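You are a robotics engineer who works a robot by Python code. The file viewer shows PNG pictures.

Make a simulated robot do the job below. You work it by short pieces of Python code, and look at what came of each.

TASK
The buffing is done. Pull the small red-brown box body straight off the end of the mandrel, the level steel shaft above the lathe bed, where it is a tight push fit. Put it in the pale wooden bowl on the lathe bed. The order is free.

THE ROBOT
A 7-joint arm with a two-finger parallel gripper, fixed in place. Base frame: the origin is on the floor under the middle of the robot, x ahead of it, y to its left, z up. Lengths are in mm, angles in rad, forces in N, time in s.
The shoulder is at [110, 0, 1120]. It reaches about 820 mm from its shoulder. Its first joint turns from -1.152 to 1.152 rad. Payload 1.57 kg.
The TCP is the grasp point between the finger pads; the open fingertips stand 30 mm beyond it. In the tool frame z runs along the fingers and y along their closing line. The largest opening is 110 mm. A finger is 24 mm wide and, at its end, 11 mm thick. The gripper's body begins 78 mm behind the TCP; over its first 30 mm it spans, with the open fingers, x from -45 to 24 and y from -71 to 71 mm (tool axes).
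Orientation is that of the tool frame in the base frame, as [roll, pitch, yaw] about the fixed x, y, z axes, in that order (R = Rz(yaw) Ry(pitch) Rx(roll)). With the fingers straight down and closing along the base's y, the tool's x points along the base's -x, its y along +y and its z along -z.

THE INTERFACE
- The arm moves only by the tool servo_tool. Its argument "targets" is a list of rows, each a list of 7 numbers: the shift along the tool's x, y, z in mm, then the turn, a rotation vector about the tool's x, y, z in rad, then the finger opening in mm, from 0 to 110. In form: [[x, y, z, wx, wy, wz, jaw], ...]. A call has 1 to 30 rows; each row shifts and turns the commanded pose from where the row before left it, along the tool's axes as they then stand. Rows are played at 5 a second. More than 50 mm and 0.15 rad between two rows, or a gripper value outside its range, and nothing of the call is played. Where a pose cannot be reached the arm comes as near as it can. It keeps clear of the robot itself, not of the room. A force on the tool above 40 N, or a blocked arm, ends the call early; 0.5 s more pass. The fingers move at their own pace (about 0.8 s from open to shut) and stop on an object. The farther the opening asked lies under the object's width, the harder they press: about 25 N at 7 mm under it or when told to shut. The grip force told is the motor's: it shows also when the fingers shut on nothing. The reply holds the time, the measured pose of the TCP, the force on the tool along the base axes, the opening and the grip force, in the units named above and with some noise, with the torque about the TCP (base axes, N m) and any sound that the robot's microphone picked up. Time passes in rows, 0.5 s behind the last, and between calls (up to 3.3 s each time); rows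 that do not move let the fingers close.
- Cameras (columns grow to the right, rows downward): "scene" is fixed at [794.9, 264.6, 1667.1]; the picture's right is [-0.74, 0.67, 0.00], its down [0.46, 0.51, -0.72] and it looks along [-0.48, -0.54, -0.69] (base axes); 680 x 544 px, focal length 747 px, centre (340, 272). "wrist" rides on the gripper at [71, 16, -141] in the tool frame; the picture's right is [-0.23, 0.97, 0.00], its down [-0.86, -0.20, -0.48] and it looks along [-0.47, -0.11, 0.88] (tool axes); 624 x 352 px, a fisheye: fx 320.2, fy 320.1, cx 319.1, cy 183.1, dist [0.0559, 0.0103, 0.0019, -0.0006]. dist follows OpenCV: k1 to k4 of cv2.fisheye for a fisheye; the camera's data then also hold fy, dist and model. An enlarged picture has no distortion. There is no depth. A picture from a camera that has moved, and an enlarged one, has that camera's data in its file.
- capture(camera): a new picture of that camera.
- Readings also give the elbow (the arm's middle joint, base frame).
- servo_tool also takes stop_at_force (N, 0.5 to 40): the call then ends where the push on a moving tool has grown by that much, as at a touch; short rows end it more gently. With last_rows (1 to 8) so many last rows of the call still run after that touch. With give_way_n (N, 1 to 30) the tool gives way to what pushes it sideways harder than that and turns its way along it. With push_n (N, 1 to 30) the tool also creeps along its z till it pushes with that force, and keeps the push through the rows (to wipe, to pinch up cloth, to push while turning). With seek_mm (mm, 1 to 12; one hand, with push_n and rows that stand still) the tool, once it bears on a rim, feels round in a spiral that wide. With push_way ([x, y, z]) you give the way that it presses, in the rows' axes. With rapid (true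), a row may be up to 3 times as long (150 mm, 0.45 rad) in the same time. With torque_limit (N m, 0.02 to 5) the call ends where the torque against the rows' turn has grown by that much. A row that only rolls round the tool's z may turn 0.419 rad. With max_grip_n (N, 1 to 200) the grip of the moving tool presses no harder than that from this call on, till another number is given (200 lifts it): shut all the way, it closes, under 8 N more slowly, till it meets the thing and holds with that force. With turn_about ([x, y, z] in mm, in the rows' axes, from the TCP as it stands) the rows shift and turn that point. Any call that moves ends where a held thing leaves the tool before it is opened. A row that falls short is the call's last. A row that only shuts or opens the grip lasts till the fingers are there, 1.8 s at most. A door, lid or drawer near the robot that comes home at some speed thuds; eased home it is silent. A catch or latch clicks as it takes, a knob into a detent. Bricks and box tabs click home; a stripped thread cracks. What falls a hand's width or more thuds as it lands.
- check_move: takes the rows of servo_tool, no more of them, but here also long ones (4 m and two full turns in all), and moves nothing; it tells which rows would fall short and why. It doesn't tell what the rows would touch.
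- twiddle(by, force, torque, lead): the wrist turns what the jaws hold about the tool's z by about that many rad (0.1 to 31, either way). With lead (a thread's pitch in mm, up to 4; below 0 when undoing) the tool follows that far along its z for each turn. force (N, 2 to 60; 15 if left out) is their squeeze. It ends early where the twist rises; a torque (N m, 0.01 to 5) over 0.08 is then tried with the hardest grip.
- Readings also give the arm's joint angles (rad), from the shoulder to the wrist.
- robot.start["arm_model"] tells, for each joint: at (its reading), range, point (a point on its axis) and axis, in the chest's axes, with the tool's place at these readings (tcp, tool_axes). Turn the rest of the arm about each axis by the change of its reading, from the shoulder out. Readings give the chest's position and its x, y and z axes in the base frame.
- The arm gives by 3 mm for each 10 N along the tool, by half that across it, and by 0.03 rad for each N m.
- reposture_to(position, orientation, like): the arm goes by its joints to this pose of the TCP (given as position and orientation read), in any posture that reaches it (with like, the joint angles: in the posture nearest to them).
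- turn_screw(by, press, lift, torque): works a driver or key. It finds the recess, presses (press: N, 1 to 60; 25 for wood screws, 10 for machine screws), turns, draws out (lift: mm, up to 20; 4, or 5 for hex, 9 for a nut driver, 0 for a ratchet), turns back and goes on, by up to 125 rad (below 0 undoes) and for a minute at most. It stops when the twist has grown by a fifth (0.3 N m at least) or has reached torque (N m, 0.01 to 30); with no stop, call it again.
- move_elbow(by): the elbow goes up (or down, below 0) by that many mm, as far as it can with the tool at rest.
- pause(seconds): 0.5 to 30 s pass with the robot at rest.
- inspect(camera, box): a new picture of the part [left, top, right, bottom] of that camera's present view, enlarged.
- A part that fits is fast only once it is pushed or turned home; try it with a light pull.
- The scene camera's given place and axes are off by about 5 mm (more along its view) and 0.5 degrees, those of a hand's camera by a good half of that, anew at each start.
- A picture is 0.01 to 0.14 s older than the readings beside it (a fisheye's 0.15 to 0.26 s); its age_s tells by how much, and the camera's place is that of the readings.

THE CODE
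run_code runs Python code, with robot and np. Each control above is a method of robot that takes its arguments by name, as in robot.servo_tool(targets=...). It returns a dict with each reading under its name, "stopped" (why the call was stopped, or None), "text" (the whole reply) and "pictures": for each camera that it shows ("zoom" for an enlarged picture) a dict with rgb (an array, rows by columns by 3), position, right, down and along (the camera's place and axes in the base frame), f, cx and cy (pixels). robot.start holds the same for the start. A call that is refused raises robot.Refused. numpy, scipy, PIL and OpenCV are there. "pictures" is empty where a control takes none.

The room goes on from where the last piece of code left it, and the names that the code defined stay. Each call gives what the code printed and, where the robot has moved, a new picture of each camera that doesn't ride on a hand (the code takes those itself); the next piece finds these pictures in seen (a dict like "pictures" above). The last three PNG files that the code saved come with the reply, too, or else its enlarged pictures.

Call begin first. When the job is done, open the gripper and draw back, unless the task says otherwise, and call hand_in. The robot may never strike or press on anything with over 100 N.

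Request:
begin()

```text
The code runs in /workdir/runs/start0.
time_s: 0.0
position: [261.3, -249.3, 1279.6]
orientation: [-3.141, -0.001, -3.141]
ft_force: [0.4, -0.3, -0.8]
torque: [-0.02, -0.02, 0.0]
opening: 110.0
gripper_force: 0.1
joint angles: [0.833, 0.072, -0.037, 1.349, 0.003, 1.721, -0.869]
elbow: [140.7, -36.5, 1452.0]
chest position: [110.4, 0.2, 1119.8]
chest axes: [[1.0, 0.0, 0.0], [0.0, 1.0, 0.0], [0.0, 0.0, 1.0]]
at 0 s; pictures: scene
```

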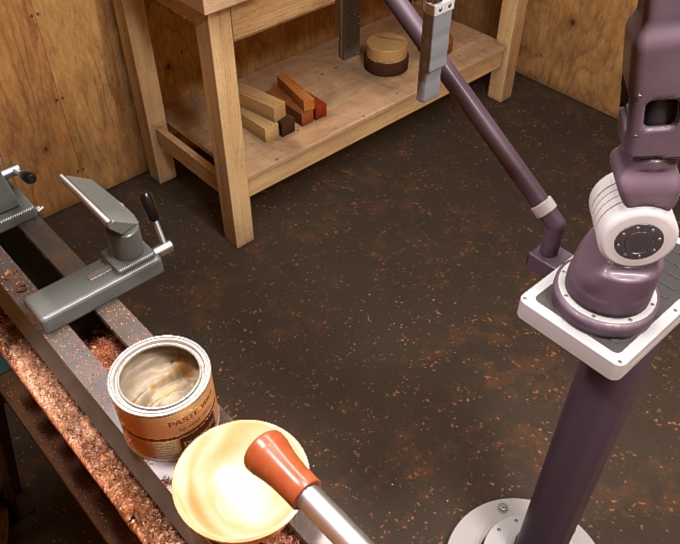

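```python
import json
for k,v in robot.start.items():
    if k!='pictures': print(k, v)
for k,p in robot.start['pictures'].items():
    print(k, {a:b for a,b in p.items() if a!='rgb'})
from PIL import Image
r=robot.capture(camera='wrist')
p=r['pictures']['wrist']
print({a:b for a,b in p.items() if a!='rgb'})
Image.fromarray(p['rgb']).save('w0.png')
r=robot.inspect(camera='scene',box=[150,380,400,544])
Image.fromarray(r['pictures']['zoom']['rgb']).save('z0.png')
print({a:b for a,b in r['pictures']['zoom'].items() if a!='rgb'})
```

```text
stopped None
text time_s: 0.0
position: [261.3, -249.3, 1279.6]
orientation: [-3.141, -0.001, -3.141]
ft_force: [0.4, -0.3, -0.8]
torque: [-0.02, -0.02, 0.0]
opening: 110.0
gripper_force: 0.1
joint angles: [0.833, 0.072, -0.037, 1.349, 0.003, 1.721, -0.869]
elbow: [140.7, -36.5, 1452.0]
chest position: [110.4, 0.2, 1119.8]
chest axes: [[1.0, 0.0, 0.0], [0.0, 1.0, 0.0], [0.0, 0.0, 1.0]]
time_s 0.0
position [261.3, -249.3, 1279.6]
orientation [-3.141, -0.001, -3.141]
ft_force [0.4, -0.3, -0.8]
torque [-0.02, -0.02, 0.0]
opening 110.0
gripper_force 0.1
joint angles [0.833, 0.072, -0.037, 1.349, 0.003, 1.721, -0.869]
elbow [140.7, -36.5, 1452.0]
chest position [110.4, 0.2, 1119.8]
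chest axes [[1.0, 0.0, 0.0], [0.0, 1.0, 0.0], [0.0, 0.0, 1.0]]
arm_model {'at': [0.83235, 0.07173, -0.03752, 1.34827, 0.00262, 1.72159, -0.86935], 'range': [[-1.11701, 1.11701], [-1.46608, 2.05949], [-2.56563, 2.56563], [0.03491, 2.56563], [-2.86234, 2.86234], [-2.00713, 2.00713], [-3.00197, 3.00197]], 'point': [[0.0, 0.0, -114.0], [0.0, 0.0, 0.0], [4.9, -5.3, 100.7], [33.5, -38.4, 333.6], [80.7, -94.1, 371.9], [151.0, -249.1, 396.8], [151.0, -249.1, 332.8]], 'axis': [[0.0, 0.0, -1.0], [0.7396, 0.6731, 0.0], [0.0482, -0.053, 0.9974], [0.7642, 0.645, -0.0027], [0.638, -0.7553, 0.1502], [0.7639, 0.6453, 0.0], [0.0, -0.0001, -1.0]], 'slides': [False, False, False, False, False, False, False], 'tcp': [151.0, -249.1, 159.8], 'tool_axes': [[-1.0, 0.0, 0.0], [0.0, 1.0, -0.0001], [0.0, -0.0001, -1.0]]}
scene {'position': array([ 794.9,  264.6, 1667.1]), 'right': array([-0.7438,  0.6684,  0.    ]), 'down': array([ 0.4609,  0.5128, -0.7243]), 'along': array([-0.4841, -0.5387, -0.6895]), 'f': 747.3, 'cx': 340.0, 'cy': 272.0, 'age_s': 0.049}
wrist {'position': array([ 190.7, -232.8, 1420.6]), 'right': array([2.265e-01, 9.740e-01, 8.000e-04]), 'down': array([ 0.8548, -0.1993,  0.4792]), 'along': array([ 0.4669, -0.1078, -0.8778]), 'f': 320.2, 'cx': 319.1, 'cy': 183.1, 'fy': 320.1, 'dist': array([ 0.0559,  0.0103,  0.0019, -0.0006]), 'model': 'fisheye', 'age_s': 0.172}
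{'position': array([ 190.7, -232.8, 1420.6]), 'right': array([2.265e-01, 9.740e-01, 8.000e-04]), 'down': array([ 0.8548, -0.1993,  0.4792]), 'along': array([ 0.4669, -0.1078, -0.8778]), 'f': 320.2, 'cx': 319.1, 'cy': 183.1, 'fy': 320.1, 'dist': array([ 0.0559,  0.0103,  0.0019, -0.0006]), 'model': 'fisheye', 'age_s': 0.172}
{'position': array([ 794.9,  264.6, 1667.1]), 'right': array([-0.7438,  0.6684,  0.    ]), 'down': array([ 0.4609,  0.5128, -0.7243]), 'along': array([-0.4841, -0.5387, -0.6895]), 'f': 2032.7, 'cx': 516.8, 'cy': -195.8, 'age_s': 0.049}
at 0 s; pictures: w0.png, z0.png
```

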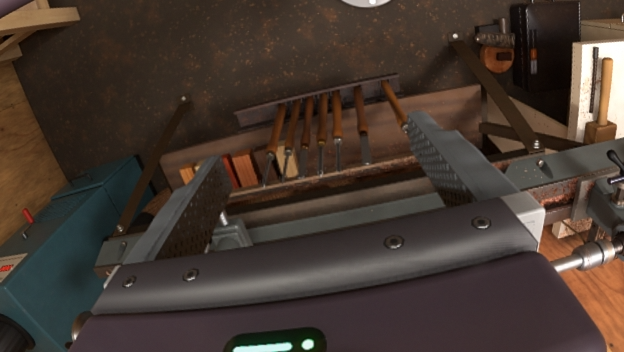

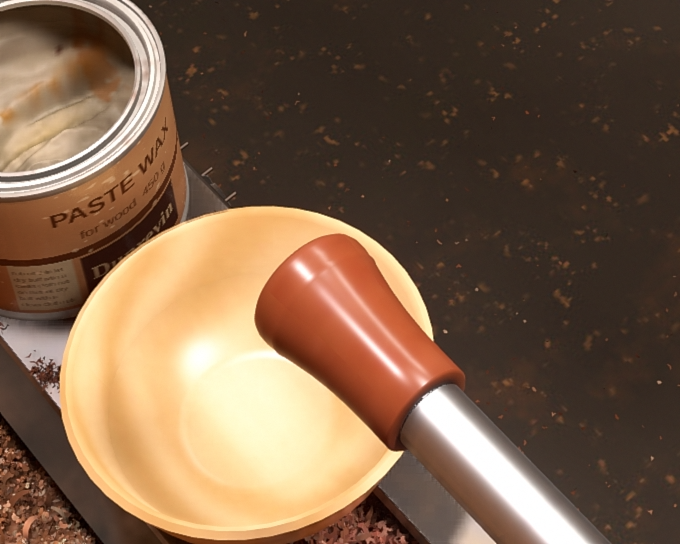

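```python
import cv2
from scipy.spatial.transform import Rotation as Rot
state={}
def upd(r):
    if 'position' in r:
        state['p']=np.array(r['position'],float); state['R']=Rot.from_euler('xyz',r['orientation']).as_matrix(); state['open']=r['opening']; state['r']=r
    return r
upd(robot.start)
def brief(r):
    for k in ['stopped','time_s','position','orientation','ft_force','torque','opening','gripper_force','joint angles','elbow']:
        if k in r: print(k, r[k], end=' | ')
    print()
    for l in r['text'].split('\n'):
        if not any(l.startswith(k) for k in ['time_s','position','orientation','ft_force','torque','opening','gripper_force','joint angles','elbow','chest']): print('  >>',l)
def rows_to(p,R,jaw,step=35,astep=0.12,p0=None,R0=None):
    p0=state['p'] if p0 is None else p0; R0=state['R'] if R0 is None else R0
    p=np.array(p,float)
    rv=Rot.from_matrix(R0.T@R).as_rotvec()
    n=int(max(1,np.ceil(np.linalg.norm(p-p0)/step),np.ceil(np.linalg.norm(rv)/astep)))
    rows=[];Rc=R0.copy()
    for i in range(n):
        d=Rc.T@((p-p0)/n)
        rows.append([*map(float,d),*map(float,rv/n),float(jaw)])
        Rc=Rc@Rot.from_rotvec(rv/n).as_matrix()
    return rows
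def go(p,R,jaw,step=35,astep=0.12,check=True,**kw):
    rows=rows_to(p,R,jaw,step,astep)
    for i in range(0,len(rows),30):
        r=upd(robot.servo_tool(targets=rows[i:i+30],**kw))
        if r['stopped']: break
    brief(r); return r
def chk(p,R,jaw=110,p0=None,R0=None):
    rows=rows_to(p,R,jaw,p0=p0,R0=R0,step=50,astep=0.15)
    print(robot.check_move(targets=rows)['text'])
def mkR(z,y):
    z=np.array(z,float);z/=np.linalg.norm(z);y=np.array(y,float);y-=z*(y@z);y/=np.linalg.norm(y)
    return np.column_stack([np.cross(y,z),y,z])
def ray(c,u,v):
    x=(u-c['cx'])/c['f']; y=(v-c['cy'])/c.get('fy',c['f'])
    if c.get('model')=='fisheye':
        q=cv2.fisheye.undistortPoints(np.array([[[x,y]]],float),np.eye(3),np.array(c['dist'],float))[0,0]; x,y=q
    d=np.array(c['along'])+x*np.array(c['right'])+y*np.array(c['down'])
    return np.array(c['position'],float), d/np.linalg.norm(d)
def proj(c,P):
    P=np.atleast_2d(np.array(P,float))-c['position']
    X=np.stack([P@c['right'],P@c['down'],P@c['along']],1)
    x=X[:,:2]/X[:,2:]
    if c.get('model')=='fisheye':
        r=np.linalg.norm(X[:,:2],axis=1);th=np.arctan2(r,X[:,2]);k=c['dist']
        td=th*(1+k[0]*th**2+k[1]*th**4+k[2]*th**6+k[3]*th**8)
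        x=X[:,:2]/np.maximum(r,1e-9)[:,None]*td[:,None]
    return np.stack([c['cx']+c['f']*x[:,0],c['cy']+c.get('fy',c['f'])*x[:,1]],1)
def tri(rays):
    A=np.zeros((3,3));b=np.zeros(3)
    for o,d in rays:
        M=np.eye(3)-np.outer(d,d);A+=M;b+=M@o
    P=np.linalg.solve(A,b)
    return P,[float(np.linalg.norm(np.cross(P-o,d))) for o,d in rays]
pics={}
def cap(name,cam='wrist',scale=2):
    p=robot.capture(camera=cam)['pictures'][cam]; pics[name]=p
    im=Image.fromarray(p['rgb']); 
    if scale!=1: im=im.resize((im.width*scale,im.height*scale),Image.LANCZOS)
    im.save(name+'.png'); return p
def zoom(name,cam,box):
    p=robot.inspect(camera=cam,box=box)['pictures']['zoom']; pics[name]=p
    Image.fromarray(p['rgb']).save(name+'.png'); return p
pics['s0']=robot.start['pictures']['scene']; pics['z0']=r['pictures']['zoom']
R1=mkR([0.35,0,-1],[0,1,0])
chk([440,-100,1380],R1)
```

```text
every row is in reach
at 0 s; pictures: scene
```

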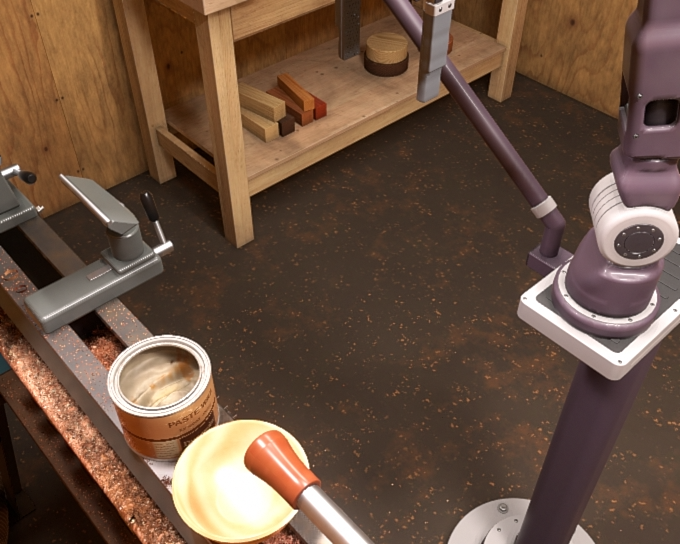

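```python
go([400,-120,1370],R1,110)
cap('w1')
```

```text
stopped None | time_s 1.9 | position [400.9, -120.6, 1370.4] | orientation [-3.141, 0.333, 3.14] | ft_force [-0.6, 0.1, -0.1] | torque [0.03, 0.0, 0.0] | opening 110.0 | gripper_force 0.0 | joint angles [0.52, 0.033, 0.213, 1.026, 0.094, 1.763, -0.274] | elbow [146.7, -11.1, 1454.5] | 
  >> joints allow a turn about the tool's z of: [3.142, -2.618]
at 2 s; pictures: scene, w1.png
```

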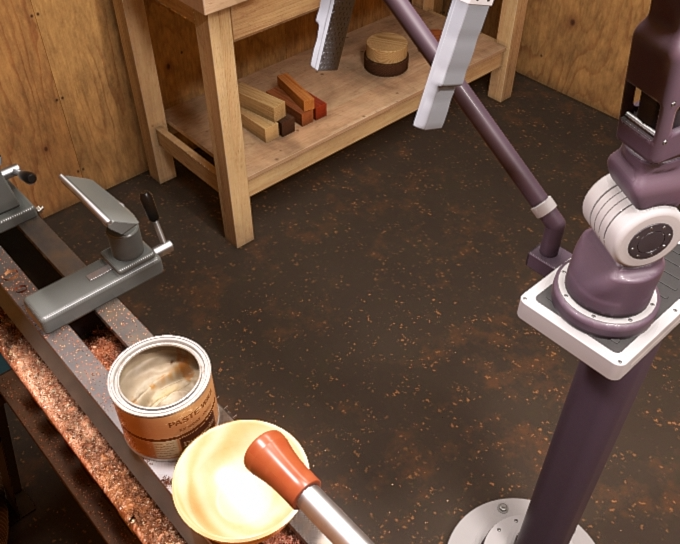

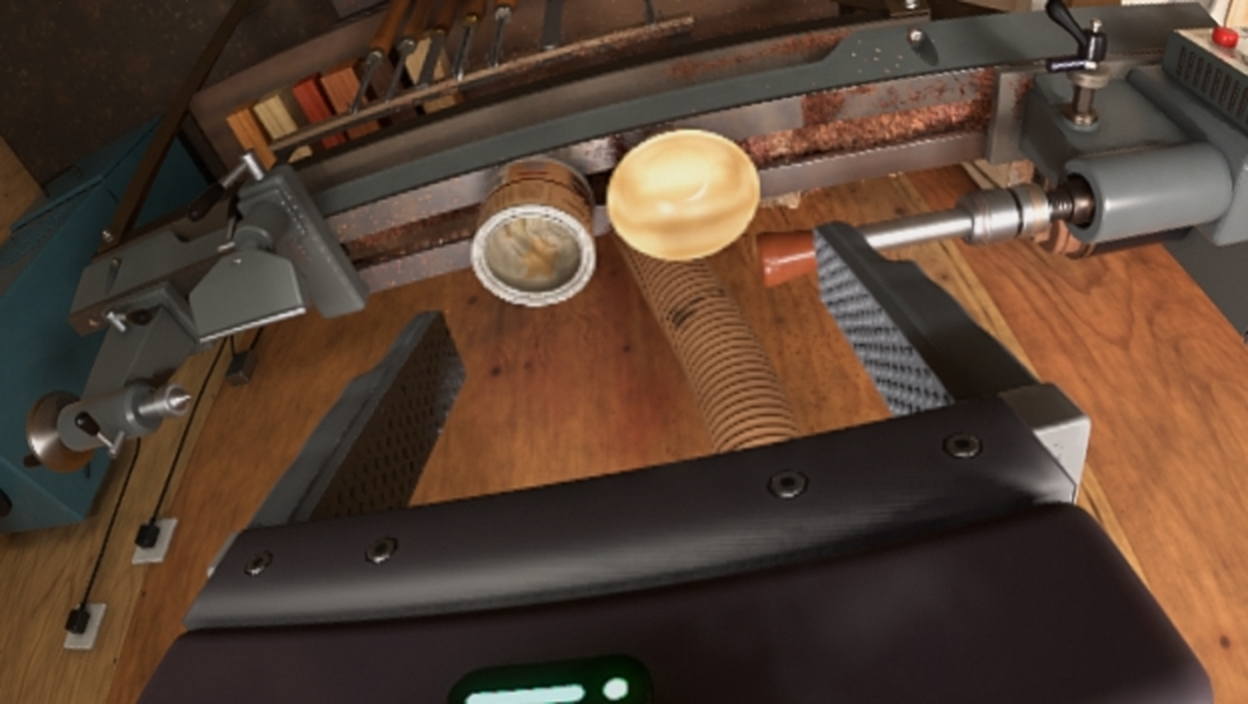

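```python
w=pics['w1'];s=pics['s0'];z=pics['z0']
print('boxend',tri([ray(z,308,285),ray(w,762/2,259/2)]))
print('bowl',tri([ray(z,247,372),ray(w,684/2,196/2)]))
print('tin',tri([ray(s,159,376),ray(w,533/2,254/2)]))
```

```text
boxend (array([ 600.12209438,  -49.24882048, 1107.92011643]), [1.9264010136446992, 1.9264010136447145])
bowl (array([601.75631244, -95.69049988, 999.21165017]), [2.354601359450876, 2.354601359450881])
tin (array([ 602.31196632, -234.1069418 , 1035.3413214 ]), [3.669286526908956, 3.6692865269088877])
at 2 s; pictures: none, as the robot has not moved
```

```python
Rd=mkR([0,0,-1],[0,1,0])
R2=mkR([0.2,0,-1],[0,1,0])
go([520,-25,1230],R2,110)
cap('w2')
uv=proj(pics['w2'],[600,-25,1108])[0];print(uv)
zoom('z2','wrist',[int(uv[0]-90),int(uv[1]-50),int(uv[0]+90),int(uv[1]+50)])
```

```text
stopped None | time_s 3.6 | position [519.2, -23.5, 1230.0] | orientation [3.14, 0.206, -3.135] | ft_force [0.0, -0.2, -0.1] | torque [-0.01, 0.03, -0.01] | opening 110.0 | gripper_force 0.2 | joint angles [0.206, 0.267, 0.374, 1.335, -0.126, 1.354, 0.155] | elbow [222.6, -15.5, 1441.6] | 
  >> joints allow a turn about the tool's z of: [2.967, -4.014]
[329.62432556 159.80671413]
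at 4 s; pictures: scene, w2.png, z2.png
```

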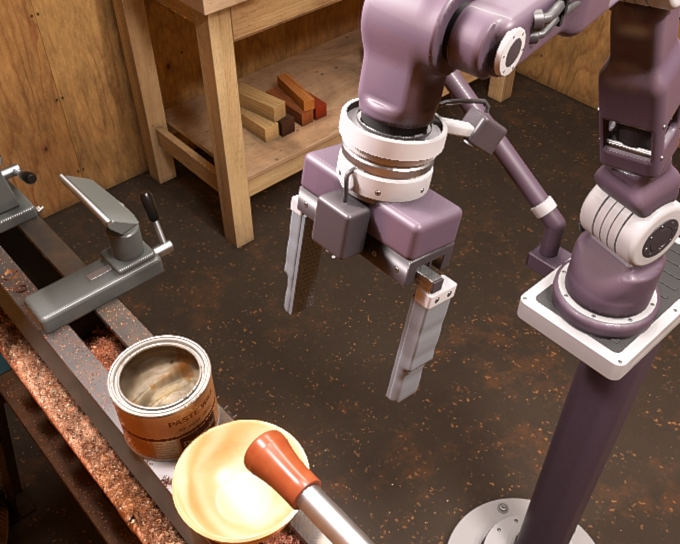

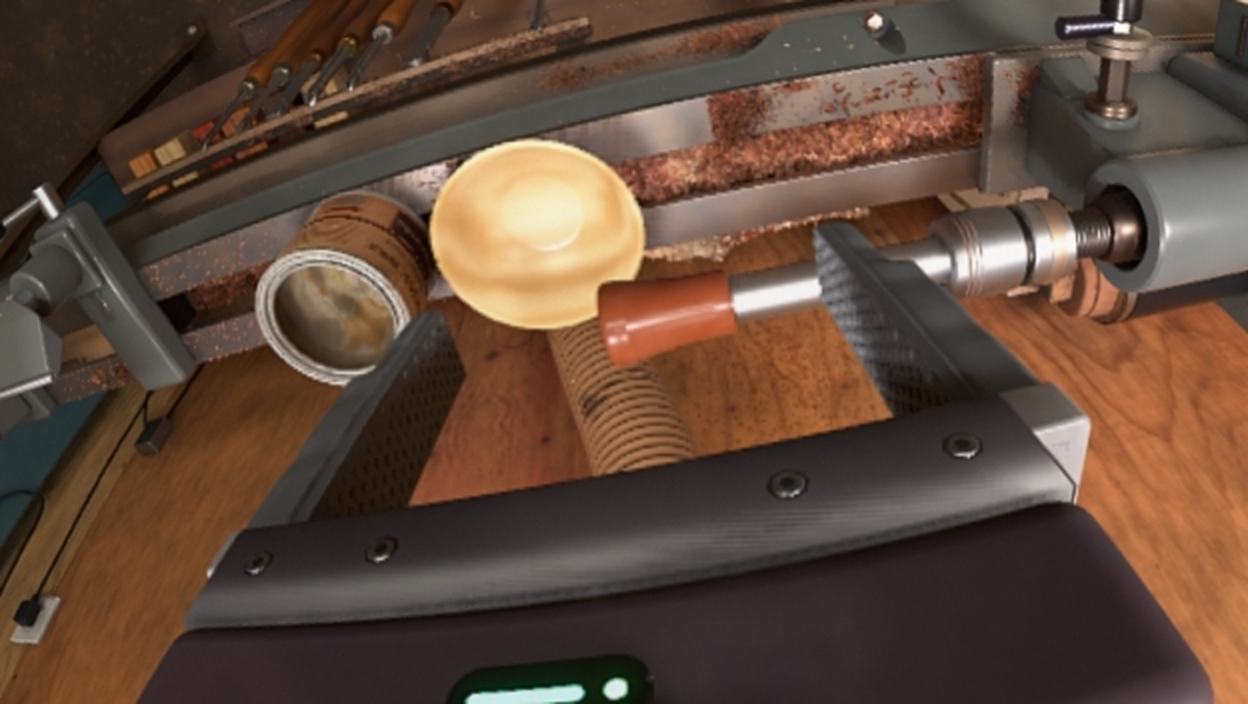

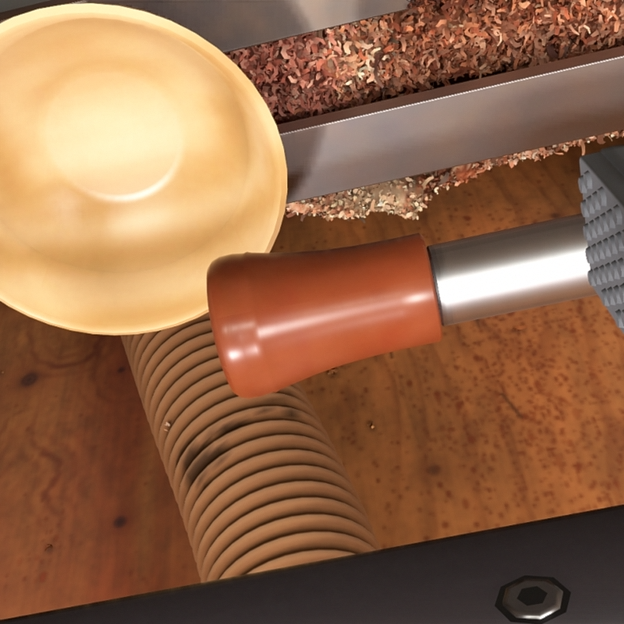

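```python
zoom('zs','scene',[230,415,380,544])
go([590,-25,1220],mkR([-0.15,0,-1],[0,1,0]),110)
cap('w3')
uv=proj(pics['w3'],[600,-15,1108])[0];print(uv)
zoom('z3','wrist',[int(uv[0]-75),int(uv[1]-75),int(uv[0]+75),int(uv[1]+75)])
```

```text
stopped None | time_s 4.7 | position [571.8, -24.5, 1221.8] | orientation [-3.14, -0.055, 3.136] | ft_force [-0.6, 0.0, 0.0] | torque [0.01, -0.04, 0.02] | opening 110.0 | gripper_force 0.0 | joint angles [0.126, 0.768, 0.696, 0.511, -0.487, 2.0, 0.23] | elbow [357.6, -14.2, 1348.6] | 
  >> out of reach, approached as far as the arm can: row 3 (row 3: joint 6 at its end (1 is at the shoulder); short by 19.0 mm and 0.087 rad)
  >> joints allow a turn about the tool's z of: [2.793, -3.316]
[339.47734326 147.5253569 ]
at 5 s; pictures: scene, zs.png, w3.png, z3.png
```

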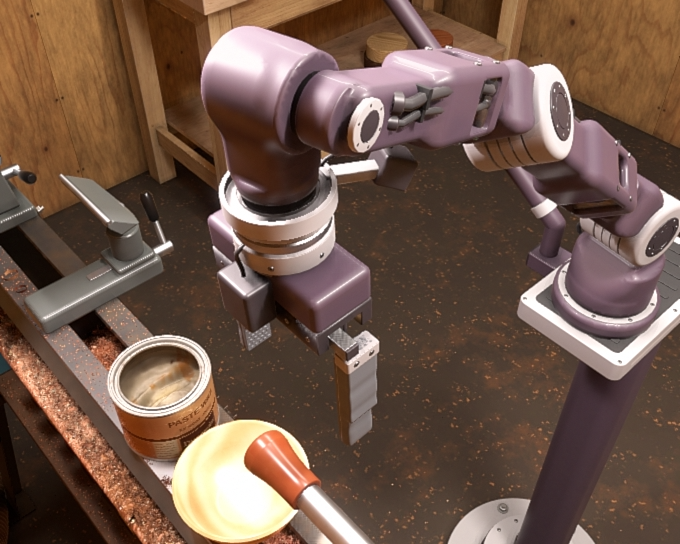

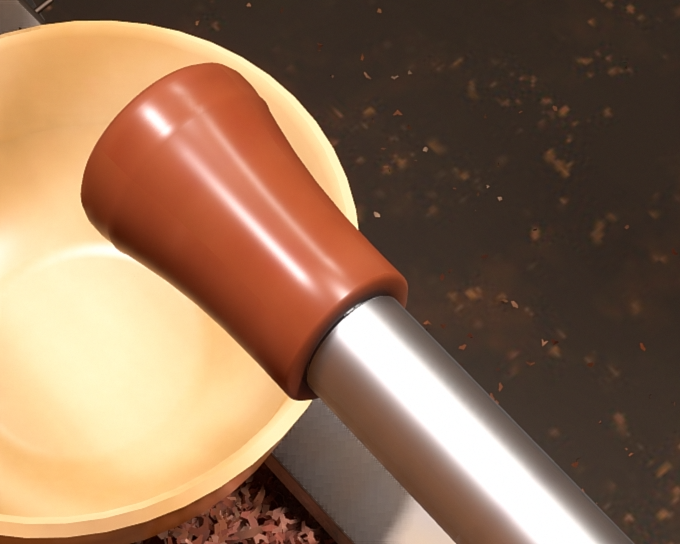

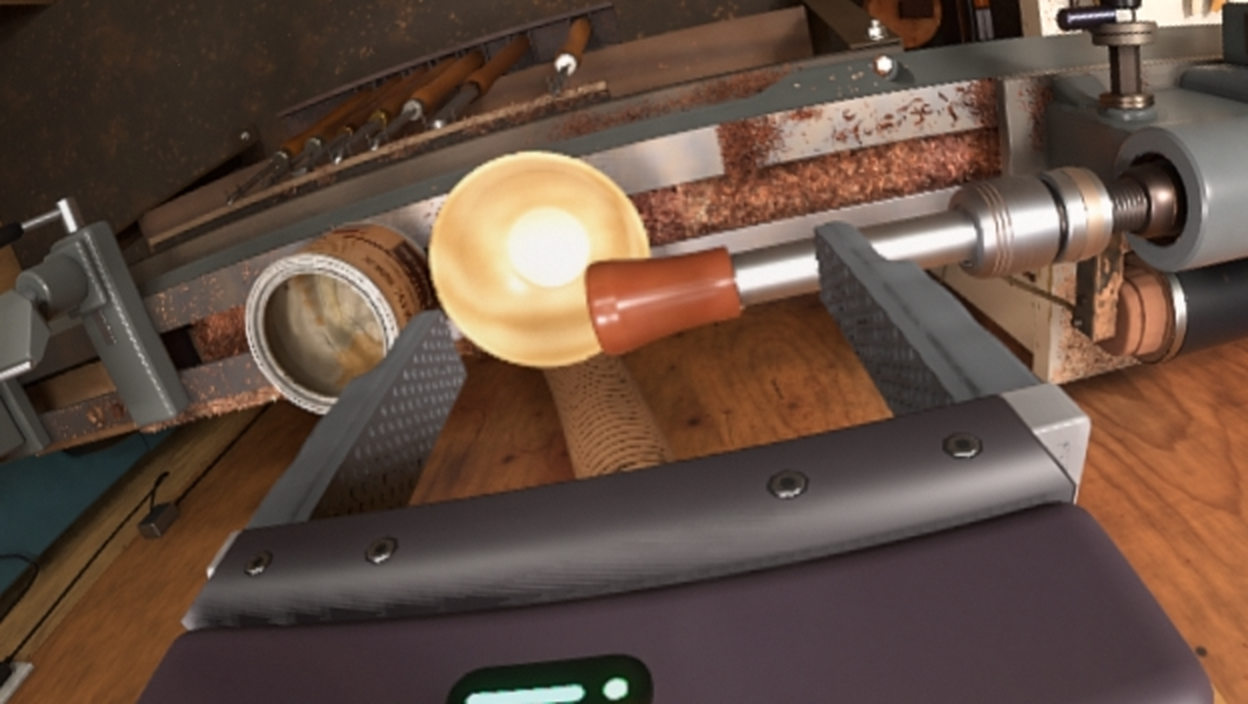

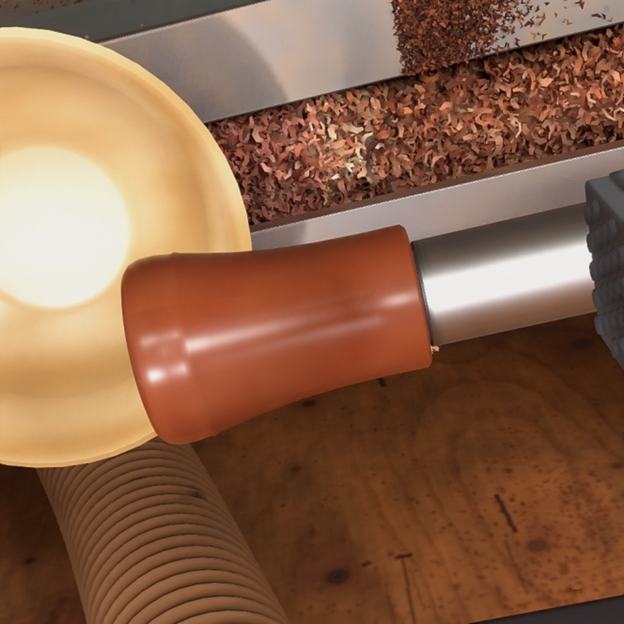

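```python
from scipy.optimize import least_squares
edges={'zs':[(393,299),(632,543),(313,392),(460,543)],'z3':[(413,243),(584,204),(436,346),(593,314)],'z2':[(429,247),(580,216),(443,325),(590,297)]}
def axis_dist(o,d,P,a):
    n=np.cross(d,a);n/=np.linalg.norm(n);return abs((o-P)@n)
def res(q,names,free=True):
    P=np.array([q[0],0,q[1]]);a=np.array([q[3],1,q[4]]) if free else np.array([q[3],1,0]);a=a/np.linalg.norm(a)
    return [axis_dist(*ray(pics[n],*e),P,a)-q[2] for n in names for e in edges[n]]
for names in (['zs','z2','z3'],['z2','z3']):
  for free in (True,False):
    f=least_squares(res,[600,1108,12,0,0],args=(names,free));print(names,free,f.x.round(3),np.round(f.fun,2))
def closest(o,d,P,a):
    w0=o-P;b=d@a;t=(b*(w0@a)-(w0@d))/(1-b*b);X=o+t*d
    s_=(X-P)@a;return s_,np.linalg.norm(X-P-s_*a)
f=least_squares(res,[600,1108,12,0,0],args=(['zs','z2','z3'],False));q=f.x
P0=np.array([q[0],0,q[1]]);a0=np.array([q[3],1,0]);a0/=np.linalg.norm(a0)
for n,pts in {'z3':[(402,226),(350,236),(300,247),(250,252),(180,253),(150,257),(130,267),(430,366),(350,386),(280,409),(215,435),(185,444),(165,440)],'z2':[(421,234),(330,251),(250,253),(220,258),(441,339),(350,362),(275,391),(245,397)]}.items():
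    for e in pts: print(n,e,np.round(closest(*ray(pics[n],*e),P0,a0),1))
```

```text
['zs', 'z2', 'z3'] True [ 6.003910e+02  1.104292e+03  1.133900e+01 -0.000000e+00  1.900000e-02] [ 0.34 -0.08  0.35 -0.16 -0.17 -0.07 -0.24 -0.11 -0.11  0.11 -0.04  0.17]
['zs', 'z2', 'z3'] False [ 600.348 1104.924   11.348    0.       0.   ] [ 0.13  0.19  0.52 -0.26  0.02 -0.3  -0.48  0.11 -0.03  0.01 -0.17  0.26]
['z2', 'z3'] True [ 6.006200e+02  1.103861e+03  1.128900e+01 -5.000000e-03  2.800000e-02] [-0.16 -0.02 -0.13 -0.06  0.01  0.17 -0.04  0.22]
['z2', 'z3'] False [6.001860e+02 1.104695e+03 1.129000e+01 1.000000e-02 0.000000e+00] [-0.09 -0.08 -0.23  0.05 -0.1   0.28  0.02  0.16]
z3 (402, 226) [ 8.9 15.3]
z3 (350, 236) [-2.3 15.7]
z3 (300, 247) [-13.2  15.8]
z3 (250, 252) [-23.9  17.1]
z3 (180, 253) [-38.7  20.3]
z3 (150, 257) [-45.2  20.9]
z3 (130, 267) [-50.   19.8]
z3 (430, 366) [ 8.8 15.1]
z3 (350, 386) [-8.8 15.7]
z3 (280, 409) [-24.7  17.4]
z3 (215, 435) [-39.8  20. ]
z3 (185, 444) [-46.7  20.5]
z3 (165, 440) [-50.9  18.7]
z2 (421, 234) [ 9.9 15.4]
z2 (330, 251) [-16.   16.1]
z2 (250, 253) [-38.3  20.3]
z2 (220, 258) [-47.   20.7]
z2 (441, 339) [ 9.7 14.6]
z2 (350, 362) [-16.7  15.9]
z2 (275, 391) [-39.4  19.7]
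z2 (245, 397) [-48.2  19.7]
at 5 s; pictures: none, as the robot has not moved
```

```python
rim={'z0':[(61,385),(80,303),(150,236),(250,206),(330,218),(410,275),(433,335),(370,490),(300,530),(230,540),(150,522),(85,462)],
     'z3':[(10,28),(100,49),(180,105),(230,175),(249,240),(130,451),(50,467)],
     'z2':[(85,4),(180,30),(250,88),(287,180),(275,245),(190,320),(110,335),(10,305)]}
rim_w={'w3':[(430,258),(535,151),(649,250),(540,367),(462,185),(460,335)],'w2':[(431,232),(533,140),(645,232),(545,329),(465,300),(460,168)]}
def onz(c,u,v,z):
    o,d=ray(c,u,v);return o+d*(z-o[2])/d[2]
def resb(q,D,Dw={}):
    out=[]
    for n,pts in D.items():
        for e in pts: out.append(np.linalg.norm(onz(pics[n],*e,q[2])[:2]-q[:2])-q[3])
    for n,pts in Dw.items():
        for e in pts: out.append(np.linalg.norm(onz(pics[n],e[0]/2-.25,e[1]/2-.25,q[2])[:2]-q[:2])-q[3])
    return out
f=least_squares(resb,[600,-96,999,65],args=(rim,rim_w));print(f.x,np.round(f.fun,1))
bot={'z3':[(50,146),(128,225),(55,307),(105,168),(108,285)],'z2':[(115,200),(180,150),(75,185),(160,187)],'z0':[(260,353),(182,420),(250,490),(200,375),(200,465)]}
f=least_squares(resb,[600,-96,960,25],args=(bot,));print(f.x,np.round(f.fun,1))
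Rg=mkR([0,0,-1],[1,0,0]);print(Rg)
Rg2=mkR([0,0,-1],[-1,0,0]);print(Rg2)
```

```text
[ 599.77908696  -96.68762632 1002.34804836   67.57319139] [ 2.8  5.7  5.   3.2  1.1  0.1 -1.2 -1.  -0.1  0.   0.7  0.8 -0.4 -0.7
 -0.9 -0.2  0.2 -0.  -1.1 -0.  -0.4  0.   1.5  1.9 -0.6 -1.4 -3.5 -1.7
  1.  -0.  -1.6 -2.4  0.4 -2.5  0.9  1.6 -2.2 -3.9 -1.2]
[599.08093546 -97.8976218  960.81253129  29.20367019] [-2.2  0.2 -1.9  0.7  0.1 -0.9  1.3 -4.2  1.6  0.   2.1 -0.4  3.7 -0.1]
[[-0.  1.  0.]
 [ 1.  0.  0.]
 [ 0.  0. -1.]]
[[-0. -1.  0.]
 [-1.  0.  0.]
 [-0.  0. -1.]]
at 5 s; pictures: none, as the robot has not moved
```

```python
t=0.15
Rg=mkR([np.sin(t),0,-np.cos(t)],[-1,0,0]);print(Rg)
C=np.array([600.3,-8,1104.8])
pre=C-Rg[:,2]*90
grasp=C-Rg[:,2]*15
print(pre,grasp)
rows=rows_to(pre,Rg,80,step=50,astep=0.15)+rows_to(grasp,Rg,80,p0=pre,R0=Rg)+rows_to(grasp+[0,-80,0],Rg,80,p0=grasp,R0=Rg)+rows_to([600,-85,995],Rg2,80,p0=grasp+[0,-80,0],R0=Rg)
print(len(rows),robot.check_move(targets=rows)['text'])
```

```text
[[ 0.         -0.98877108  0.14943813]
 [-1.          0.          0.        ]
 [-0.         -0.14943813 -0.98877108]]
[ 586.85056808   -8.         1193.78939701] [ 598.05842801   -8.         1119.63156617]
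21 every row is in reach
at 5 s; pictures: scene
```

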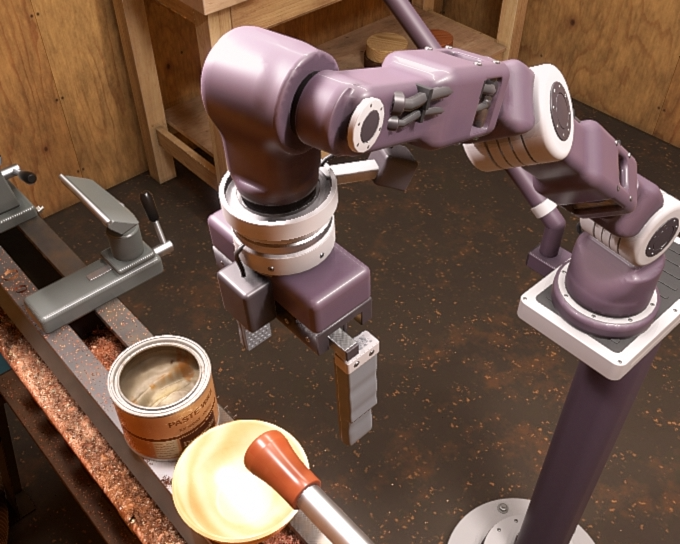

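```python
go(pre,Rg,80)
robot.pause(seconds=0.5)
cap('w4')
uv=proj(pics['w4'],[600,-5,1105])[0];print(uv)
zoom('z4','wrist',[int(uv[0]-80),int(uv[1]-80),int(uv[0]+80),int(uv[1]+80)])
```

```text
stopped None | time_s 8.0 | position [585.9, -9.0, 1193.4] | orientation [-2.994, 0.001, -1.565] | ft_force [-0.1, 0.1, 0.0] | torque [-0.02, 0.0, 0.02] | opening 80.0 | gripper_force 0.2 | joint angles [0.422, 0.625, 1.026, 1.133, -0.592, 1.506, -1.108] | elbow [310.7, -62.2, 1384.6] | 
  >> joints allow a turn about the tool's z of: [4.538, -2.094]
[321.18621434 125.68587893]
at 9 s; pictures: scene, w4.png, z4.png
```

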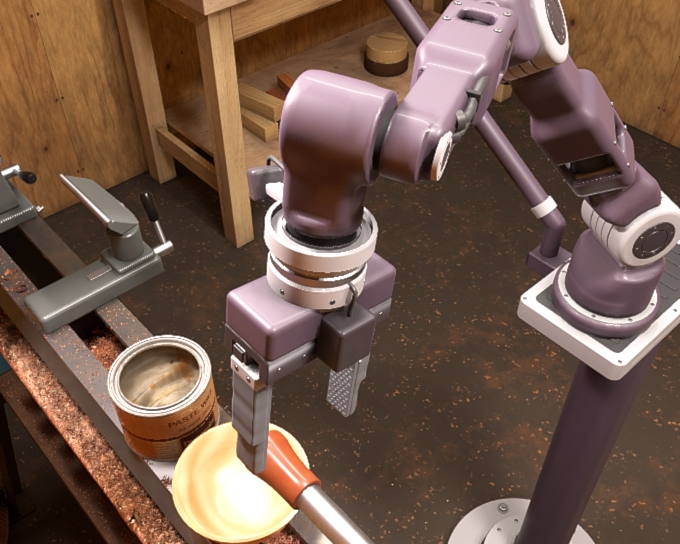

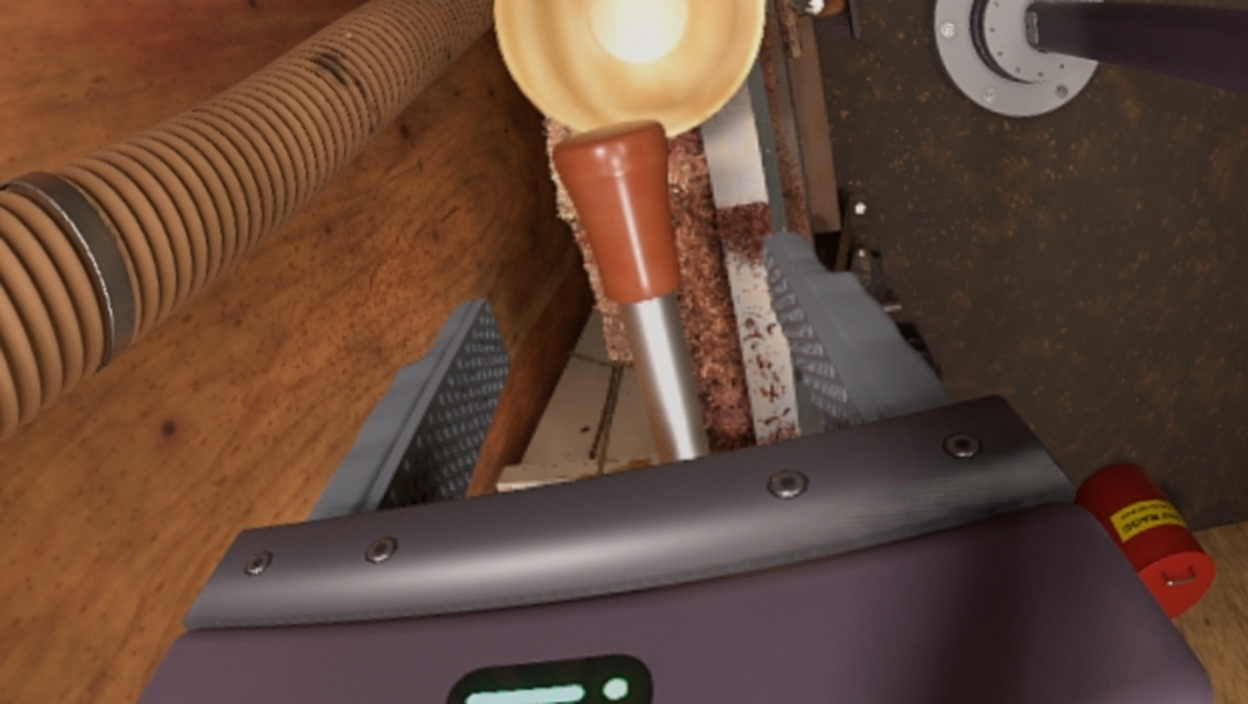

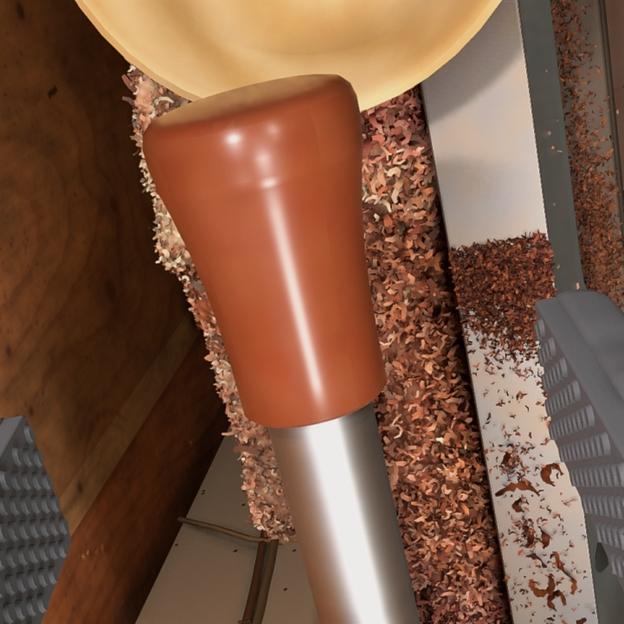

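```python
edges['z4']=[(269,432),(317,620),(374,408),(417,620)]
for names in (['zs','z2','z3','z4'],['z2','z3','z4']):
  for free in (True,False):
    f=least_squares(res,[600,1108,12,0,0],args=(names,free));print(names,free,f.x.round(3),np.round(f.fun,2))
for e in [(143,145),(160,200),(200,285),(225,360),(245,418),(358,100),(363,170),(366,250),(376,320),(385,385)]: print(e,np.round(closest(*ray(pics['z4'],*e),P0,a0),1))
from PIL import ImageDraw
def overlay(n,out,extra=None):
    im=Image.fromarray(pics[n]['rgb']).copy();d=ImageDraw.Draw(im)
    th=np.linspace(0,2*np.pi,60)
    for y,r_ in [(-52,18),(-45,20.8),(-24,17.2),(9.5,15.2),(50,11.3)]:
        pts=np.stack([600.3+r_*np.cos(th),y+0*th,1104.8+r_*np.sin(th)],1)
        d.line([tuple(x) for x in proj(pics[n],pts)],fill=(0,255,0))
    pts=np.stack([599.8+67.5*np.cos(th),-96.7+67.5*np.sin(th),1002+0*th],1)
    d.line([tuple(x) for x in proj(pics[n],pts)],fill=(0,0,255))
    im.save(out)
overlay('z4','o4.png');overlay('z0','o0.png');overlay('z3','o3.png')
```

```text
['zs', 'z2', 'z3', 'z4'] True [6.007620e+02 1.103994e+03 1.135900e+01 8.000000e-03 3.300000e-02] [ 0.79  0.57 -0.14 -0.8   0.12  0.82 -0.54 -1.02  0.26  0.91 -0.44 -0.64
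  1.79  1.52 -1.59 -1.6 ]
['zs', 'z2', 'z3', 'z4'] False [6.006270e+02 1.105099e+03 1.137600e+01 1.100000e-02 0.000000e+00] [ 0.38  1.14  0.18 -1.04  0.42  0.49 -0.93 -0.69  0.37  0.79 -0.64 -0.54
  1.69  1.68 -1.58 -1.72]
['z2', 'z3', 'z4'] True [ 6.020590e+02  1.101363e+03  1.151900e+01  2.400000e-02 -1.300000e-02] [-0.54 -0.32  0.04  0.19  0.61  1.35 -0.82 -0.98  1.02  0.58 -0.79 -0.35]
['z2', 'z3', 'z4'] False [6.022260e+02 1.100915e+03 1.151800e+01 1.900000e-02 0.000000e+00] [-0.61 -0.25  0.14  0.1   0.63  1.35 -0.82 -0.99  1.    0.6  -0.73 -0.43]
(143, 145) [-48.3  22.4]
(160, 200) [-37.9  22.2]
(200, 285) [-20.   19.2]
(225, 360) [-3.8 18.4]
(245, 418) [ 9.6 17.6]
(358, 100) [-46.5  18.6]
(363, 170) [-33.8  17. ]
(366, 250) [-18.6  14.4]
(376, 320) [-4.1 13.5]
(385, 385) [10.2 12.6]
at 9 s; pictures: o4.png, o0.png, o3.png
```

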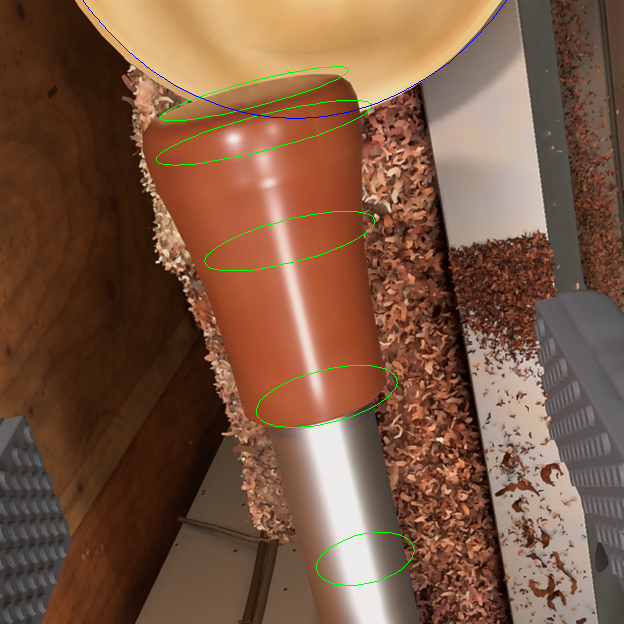

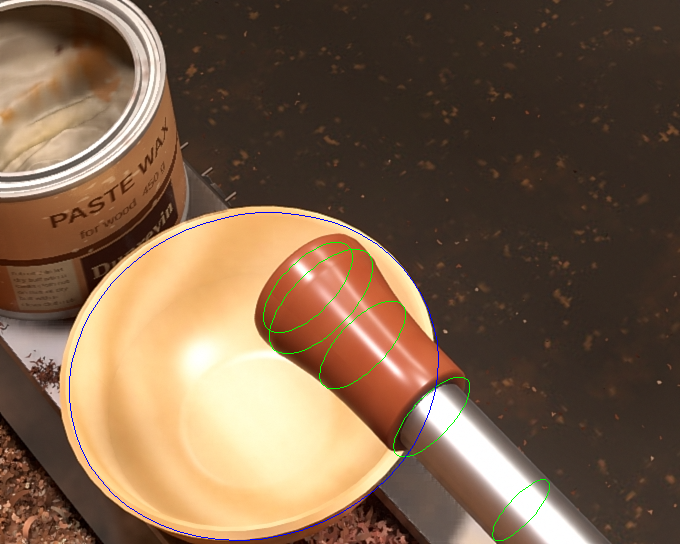

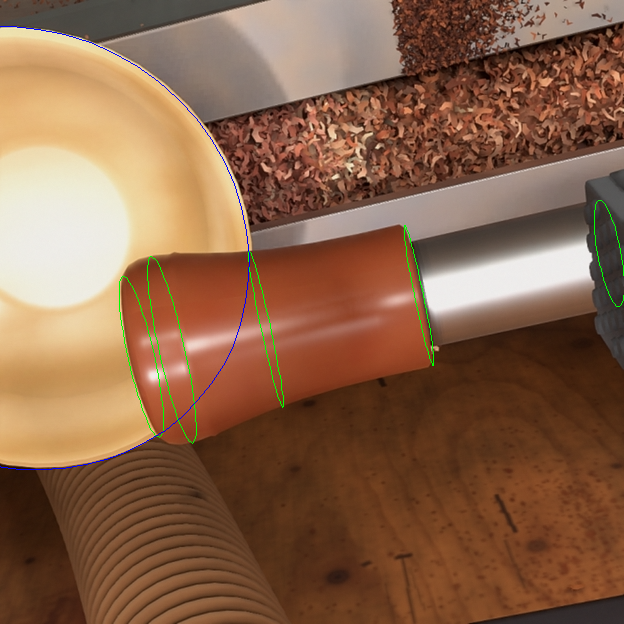

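```python
C=np.array([601.3,-8,1104.0])
grasp=C-Rg[:,2]*15
upd(robot.pause(seconds=0.5))
go(grasp,Rg,60,step=10,stop_at_force=6)
r=upd(robot.pause(seconds=0.5));brief(r)
cap('w5')
zoom('zs5','scene',[200,380,400,544])
```

```text
stopped None | time_s 12.5 | position [600.7, -7.9, 1117.8] | orientation [-2.994, 0.001, -1.569] | ft_force [0.4, -1.2, -0.4] | torque [0.01, 0.03, 0.02] | opening 60.0 | gripper_force 0.0 | joint angles [0.436, 0.681, 0.958, 1.351, -0.627, 1.257, -1.044] | elbow [322.6, -74.0, 1372.8] | 
  >> joints allow a turn about the tool's z of: [4.712, -2.269]
stopped None | time_s 13.0 | position [600.7, -7.7, 1118.1] | orientation [-2.994, 0.003, -1.569] | ft_force [-0.2, 0.2, 0.5] | torque [0.04, 0.01, -0.02] | opening 60.0 | gripper_force 0.0 | joint angles [0.438, 0.681, 0.958, 1.351, -0.625, 1.257, -1.044] | elbow [322.6, -74.0, 1372.8] | 
  >> mean force: [0.01, 0.14, 0.29]
at 13 s; pictures: scene, w5.png, zs5.png
```

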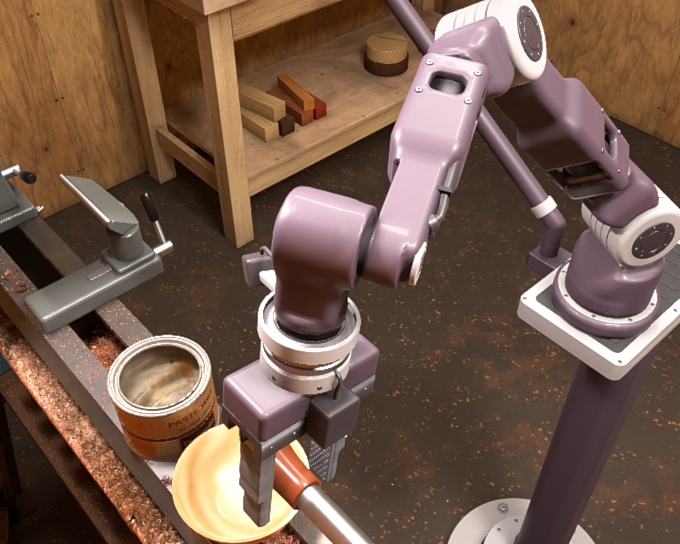

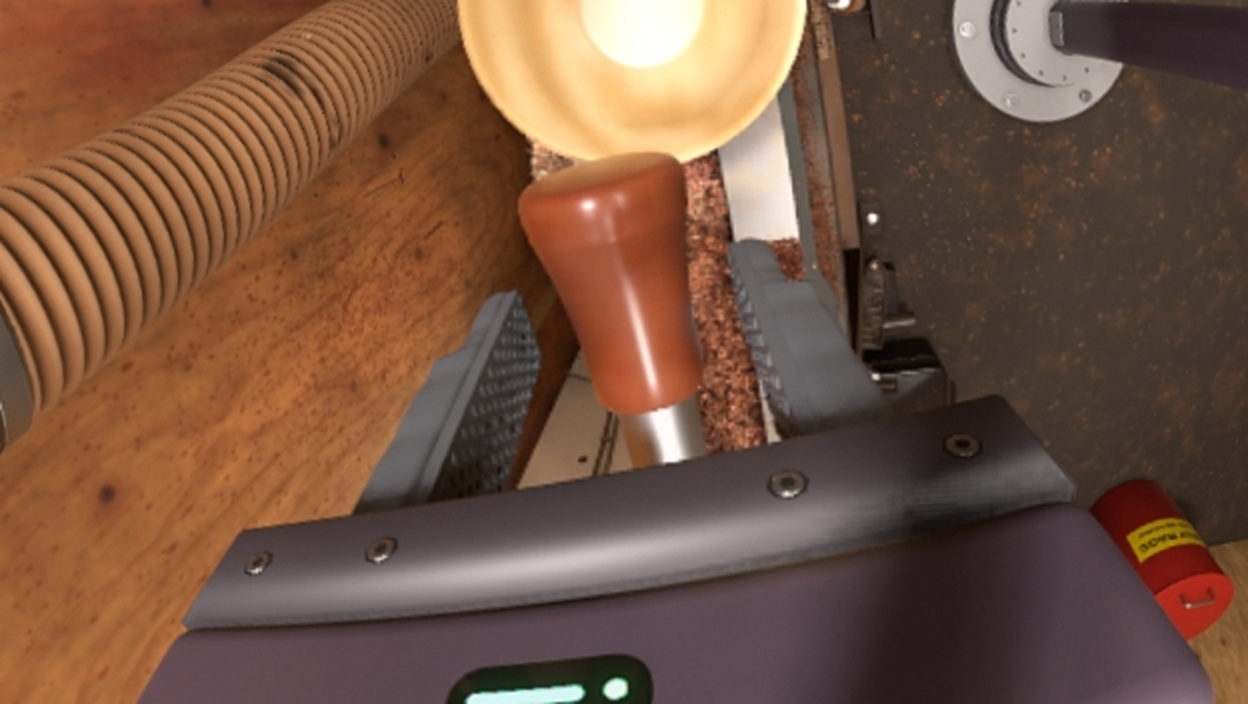

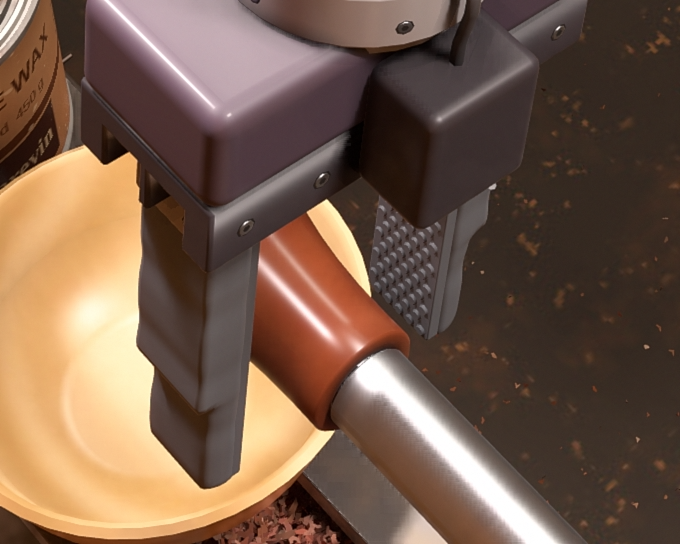

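```python
zoom('z5','wrist',[230,60,410,240])
c=pics['z5']
im=Image.fromarray(c['rgb']).copy();d=ImageDraw.Draw(im)
p,R=state['p'],state['R']
for sy in (-1,1):
    pts=[p+R@np.array([x,sy*30,z]) for x,z in [(12,-30),(12,30),(-12,30),(-12,-30)]]
    d.line([tuple(x) for x in proj(c,pts)],fill=(255,255,0))
th=np.linspace(0,2*np.pi,60)
for y,r_ in [(-52,18),(-45,20.8),(-24,17.2),(9.5,15.2)]:
    pts=np.stack([602.5+r_*np.cos(th),y+0*th,1104+r_*np.sin(th)],1)
    d.line([tuple(x) for x in proj(c,pts)],fill=(0,255,0))
im.save('o5.png')
print(R.T@(np.array([602.5,-8,1104])-p))
```

```text
[ 0.34553147  0.29347163 14.21036532]
at 13 s; pictures: z5.png, o5.png
```

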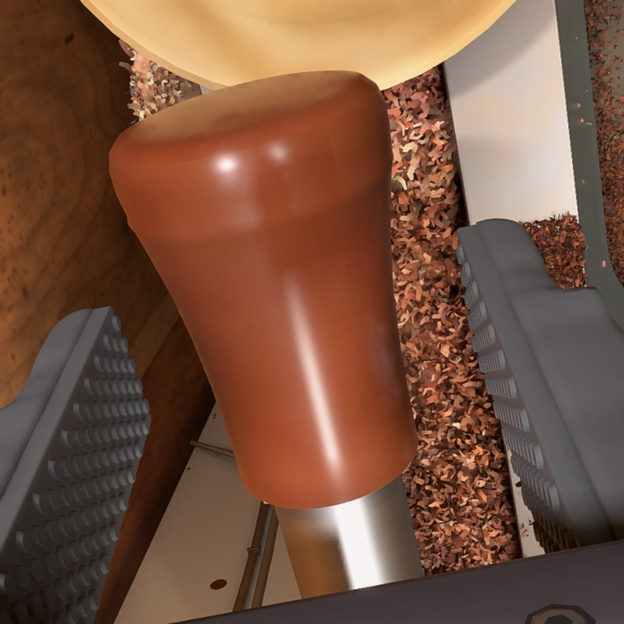

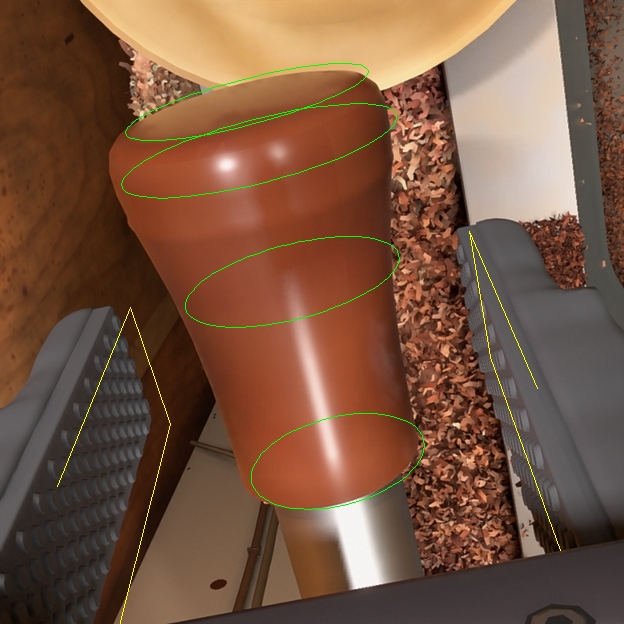

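```python
r=upd(robot.servo_tool(targets=[[0,1.2,0,0,0,0,42],[0,0,0,0,0,0,42]]));brief(r)
r=upd(robot.servo_tool(targets=[[0,0,0,0,0,0,0]]+[[0,0,0,0,0,0,0]]*4,max_grip_n=8));brief(r)
r=upd(robot.pause(seconds=0.6));brief(r)
```

```text
stopped None | time_s 13.7 | position [597.8, -7.0, 1118.4] | orientation [-2.994, 0.003, -1.569] | ft_force [1.4, 0.4, -0.3] | torque [-0.01, -0.01, 0.01] | opening 42.2 | gripper_force 0.1 | joint angles [0.438, 0.677, 0.958, 1.354, -0.625, 1.255, -1.042] | elbow [318.9, -71.9, 1371.4] | 
  >> joints allow a turn about the tool's z of: [4.712, -2.269]
stopped None | time_s 15.5 | position [598.3, -7.1, 1118.0] | orientation [-2.996, 0.003, -1.569] | ft_force [-0.7, -1.6, 0.3] | torque [0.01, -0.02, -0.04] | opening 33.5 | gripper_force 6.5 | joint angles [0.438, 0.675, 0.958, 1.36, -0.623, 1.253, -1.04] | elbow [321.5, -76.0, 1373.1] | 
  >> mean force: [-0.44, -0.09, 0.15]
  >> joints allow a turn about the tool's z of: [4.712, -2.269]
stopped None | time_s 16.1 | position [598.3, -7.1, 1118.0] | orientation [-2.996, 0.003, -1.569] | ft_force [-0.8, -0.6, 0.1] | torque [-0.01, 0.01, -0.02] | opening 33.5 | gripper_force 6.1 | joint angles [0.438, 0.675, 0.958, 1.36, -0.623, 1.253, -1.04] | elbow [321.5, -76.0, 1373.1] | 
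  >> mean force: [-0.66, -0.25, -0.02]
at 16 s; pictures: scene
```

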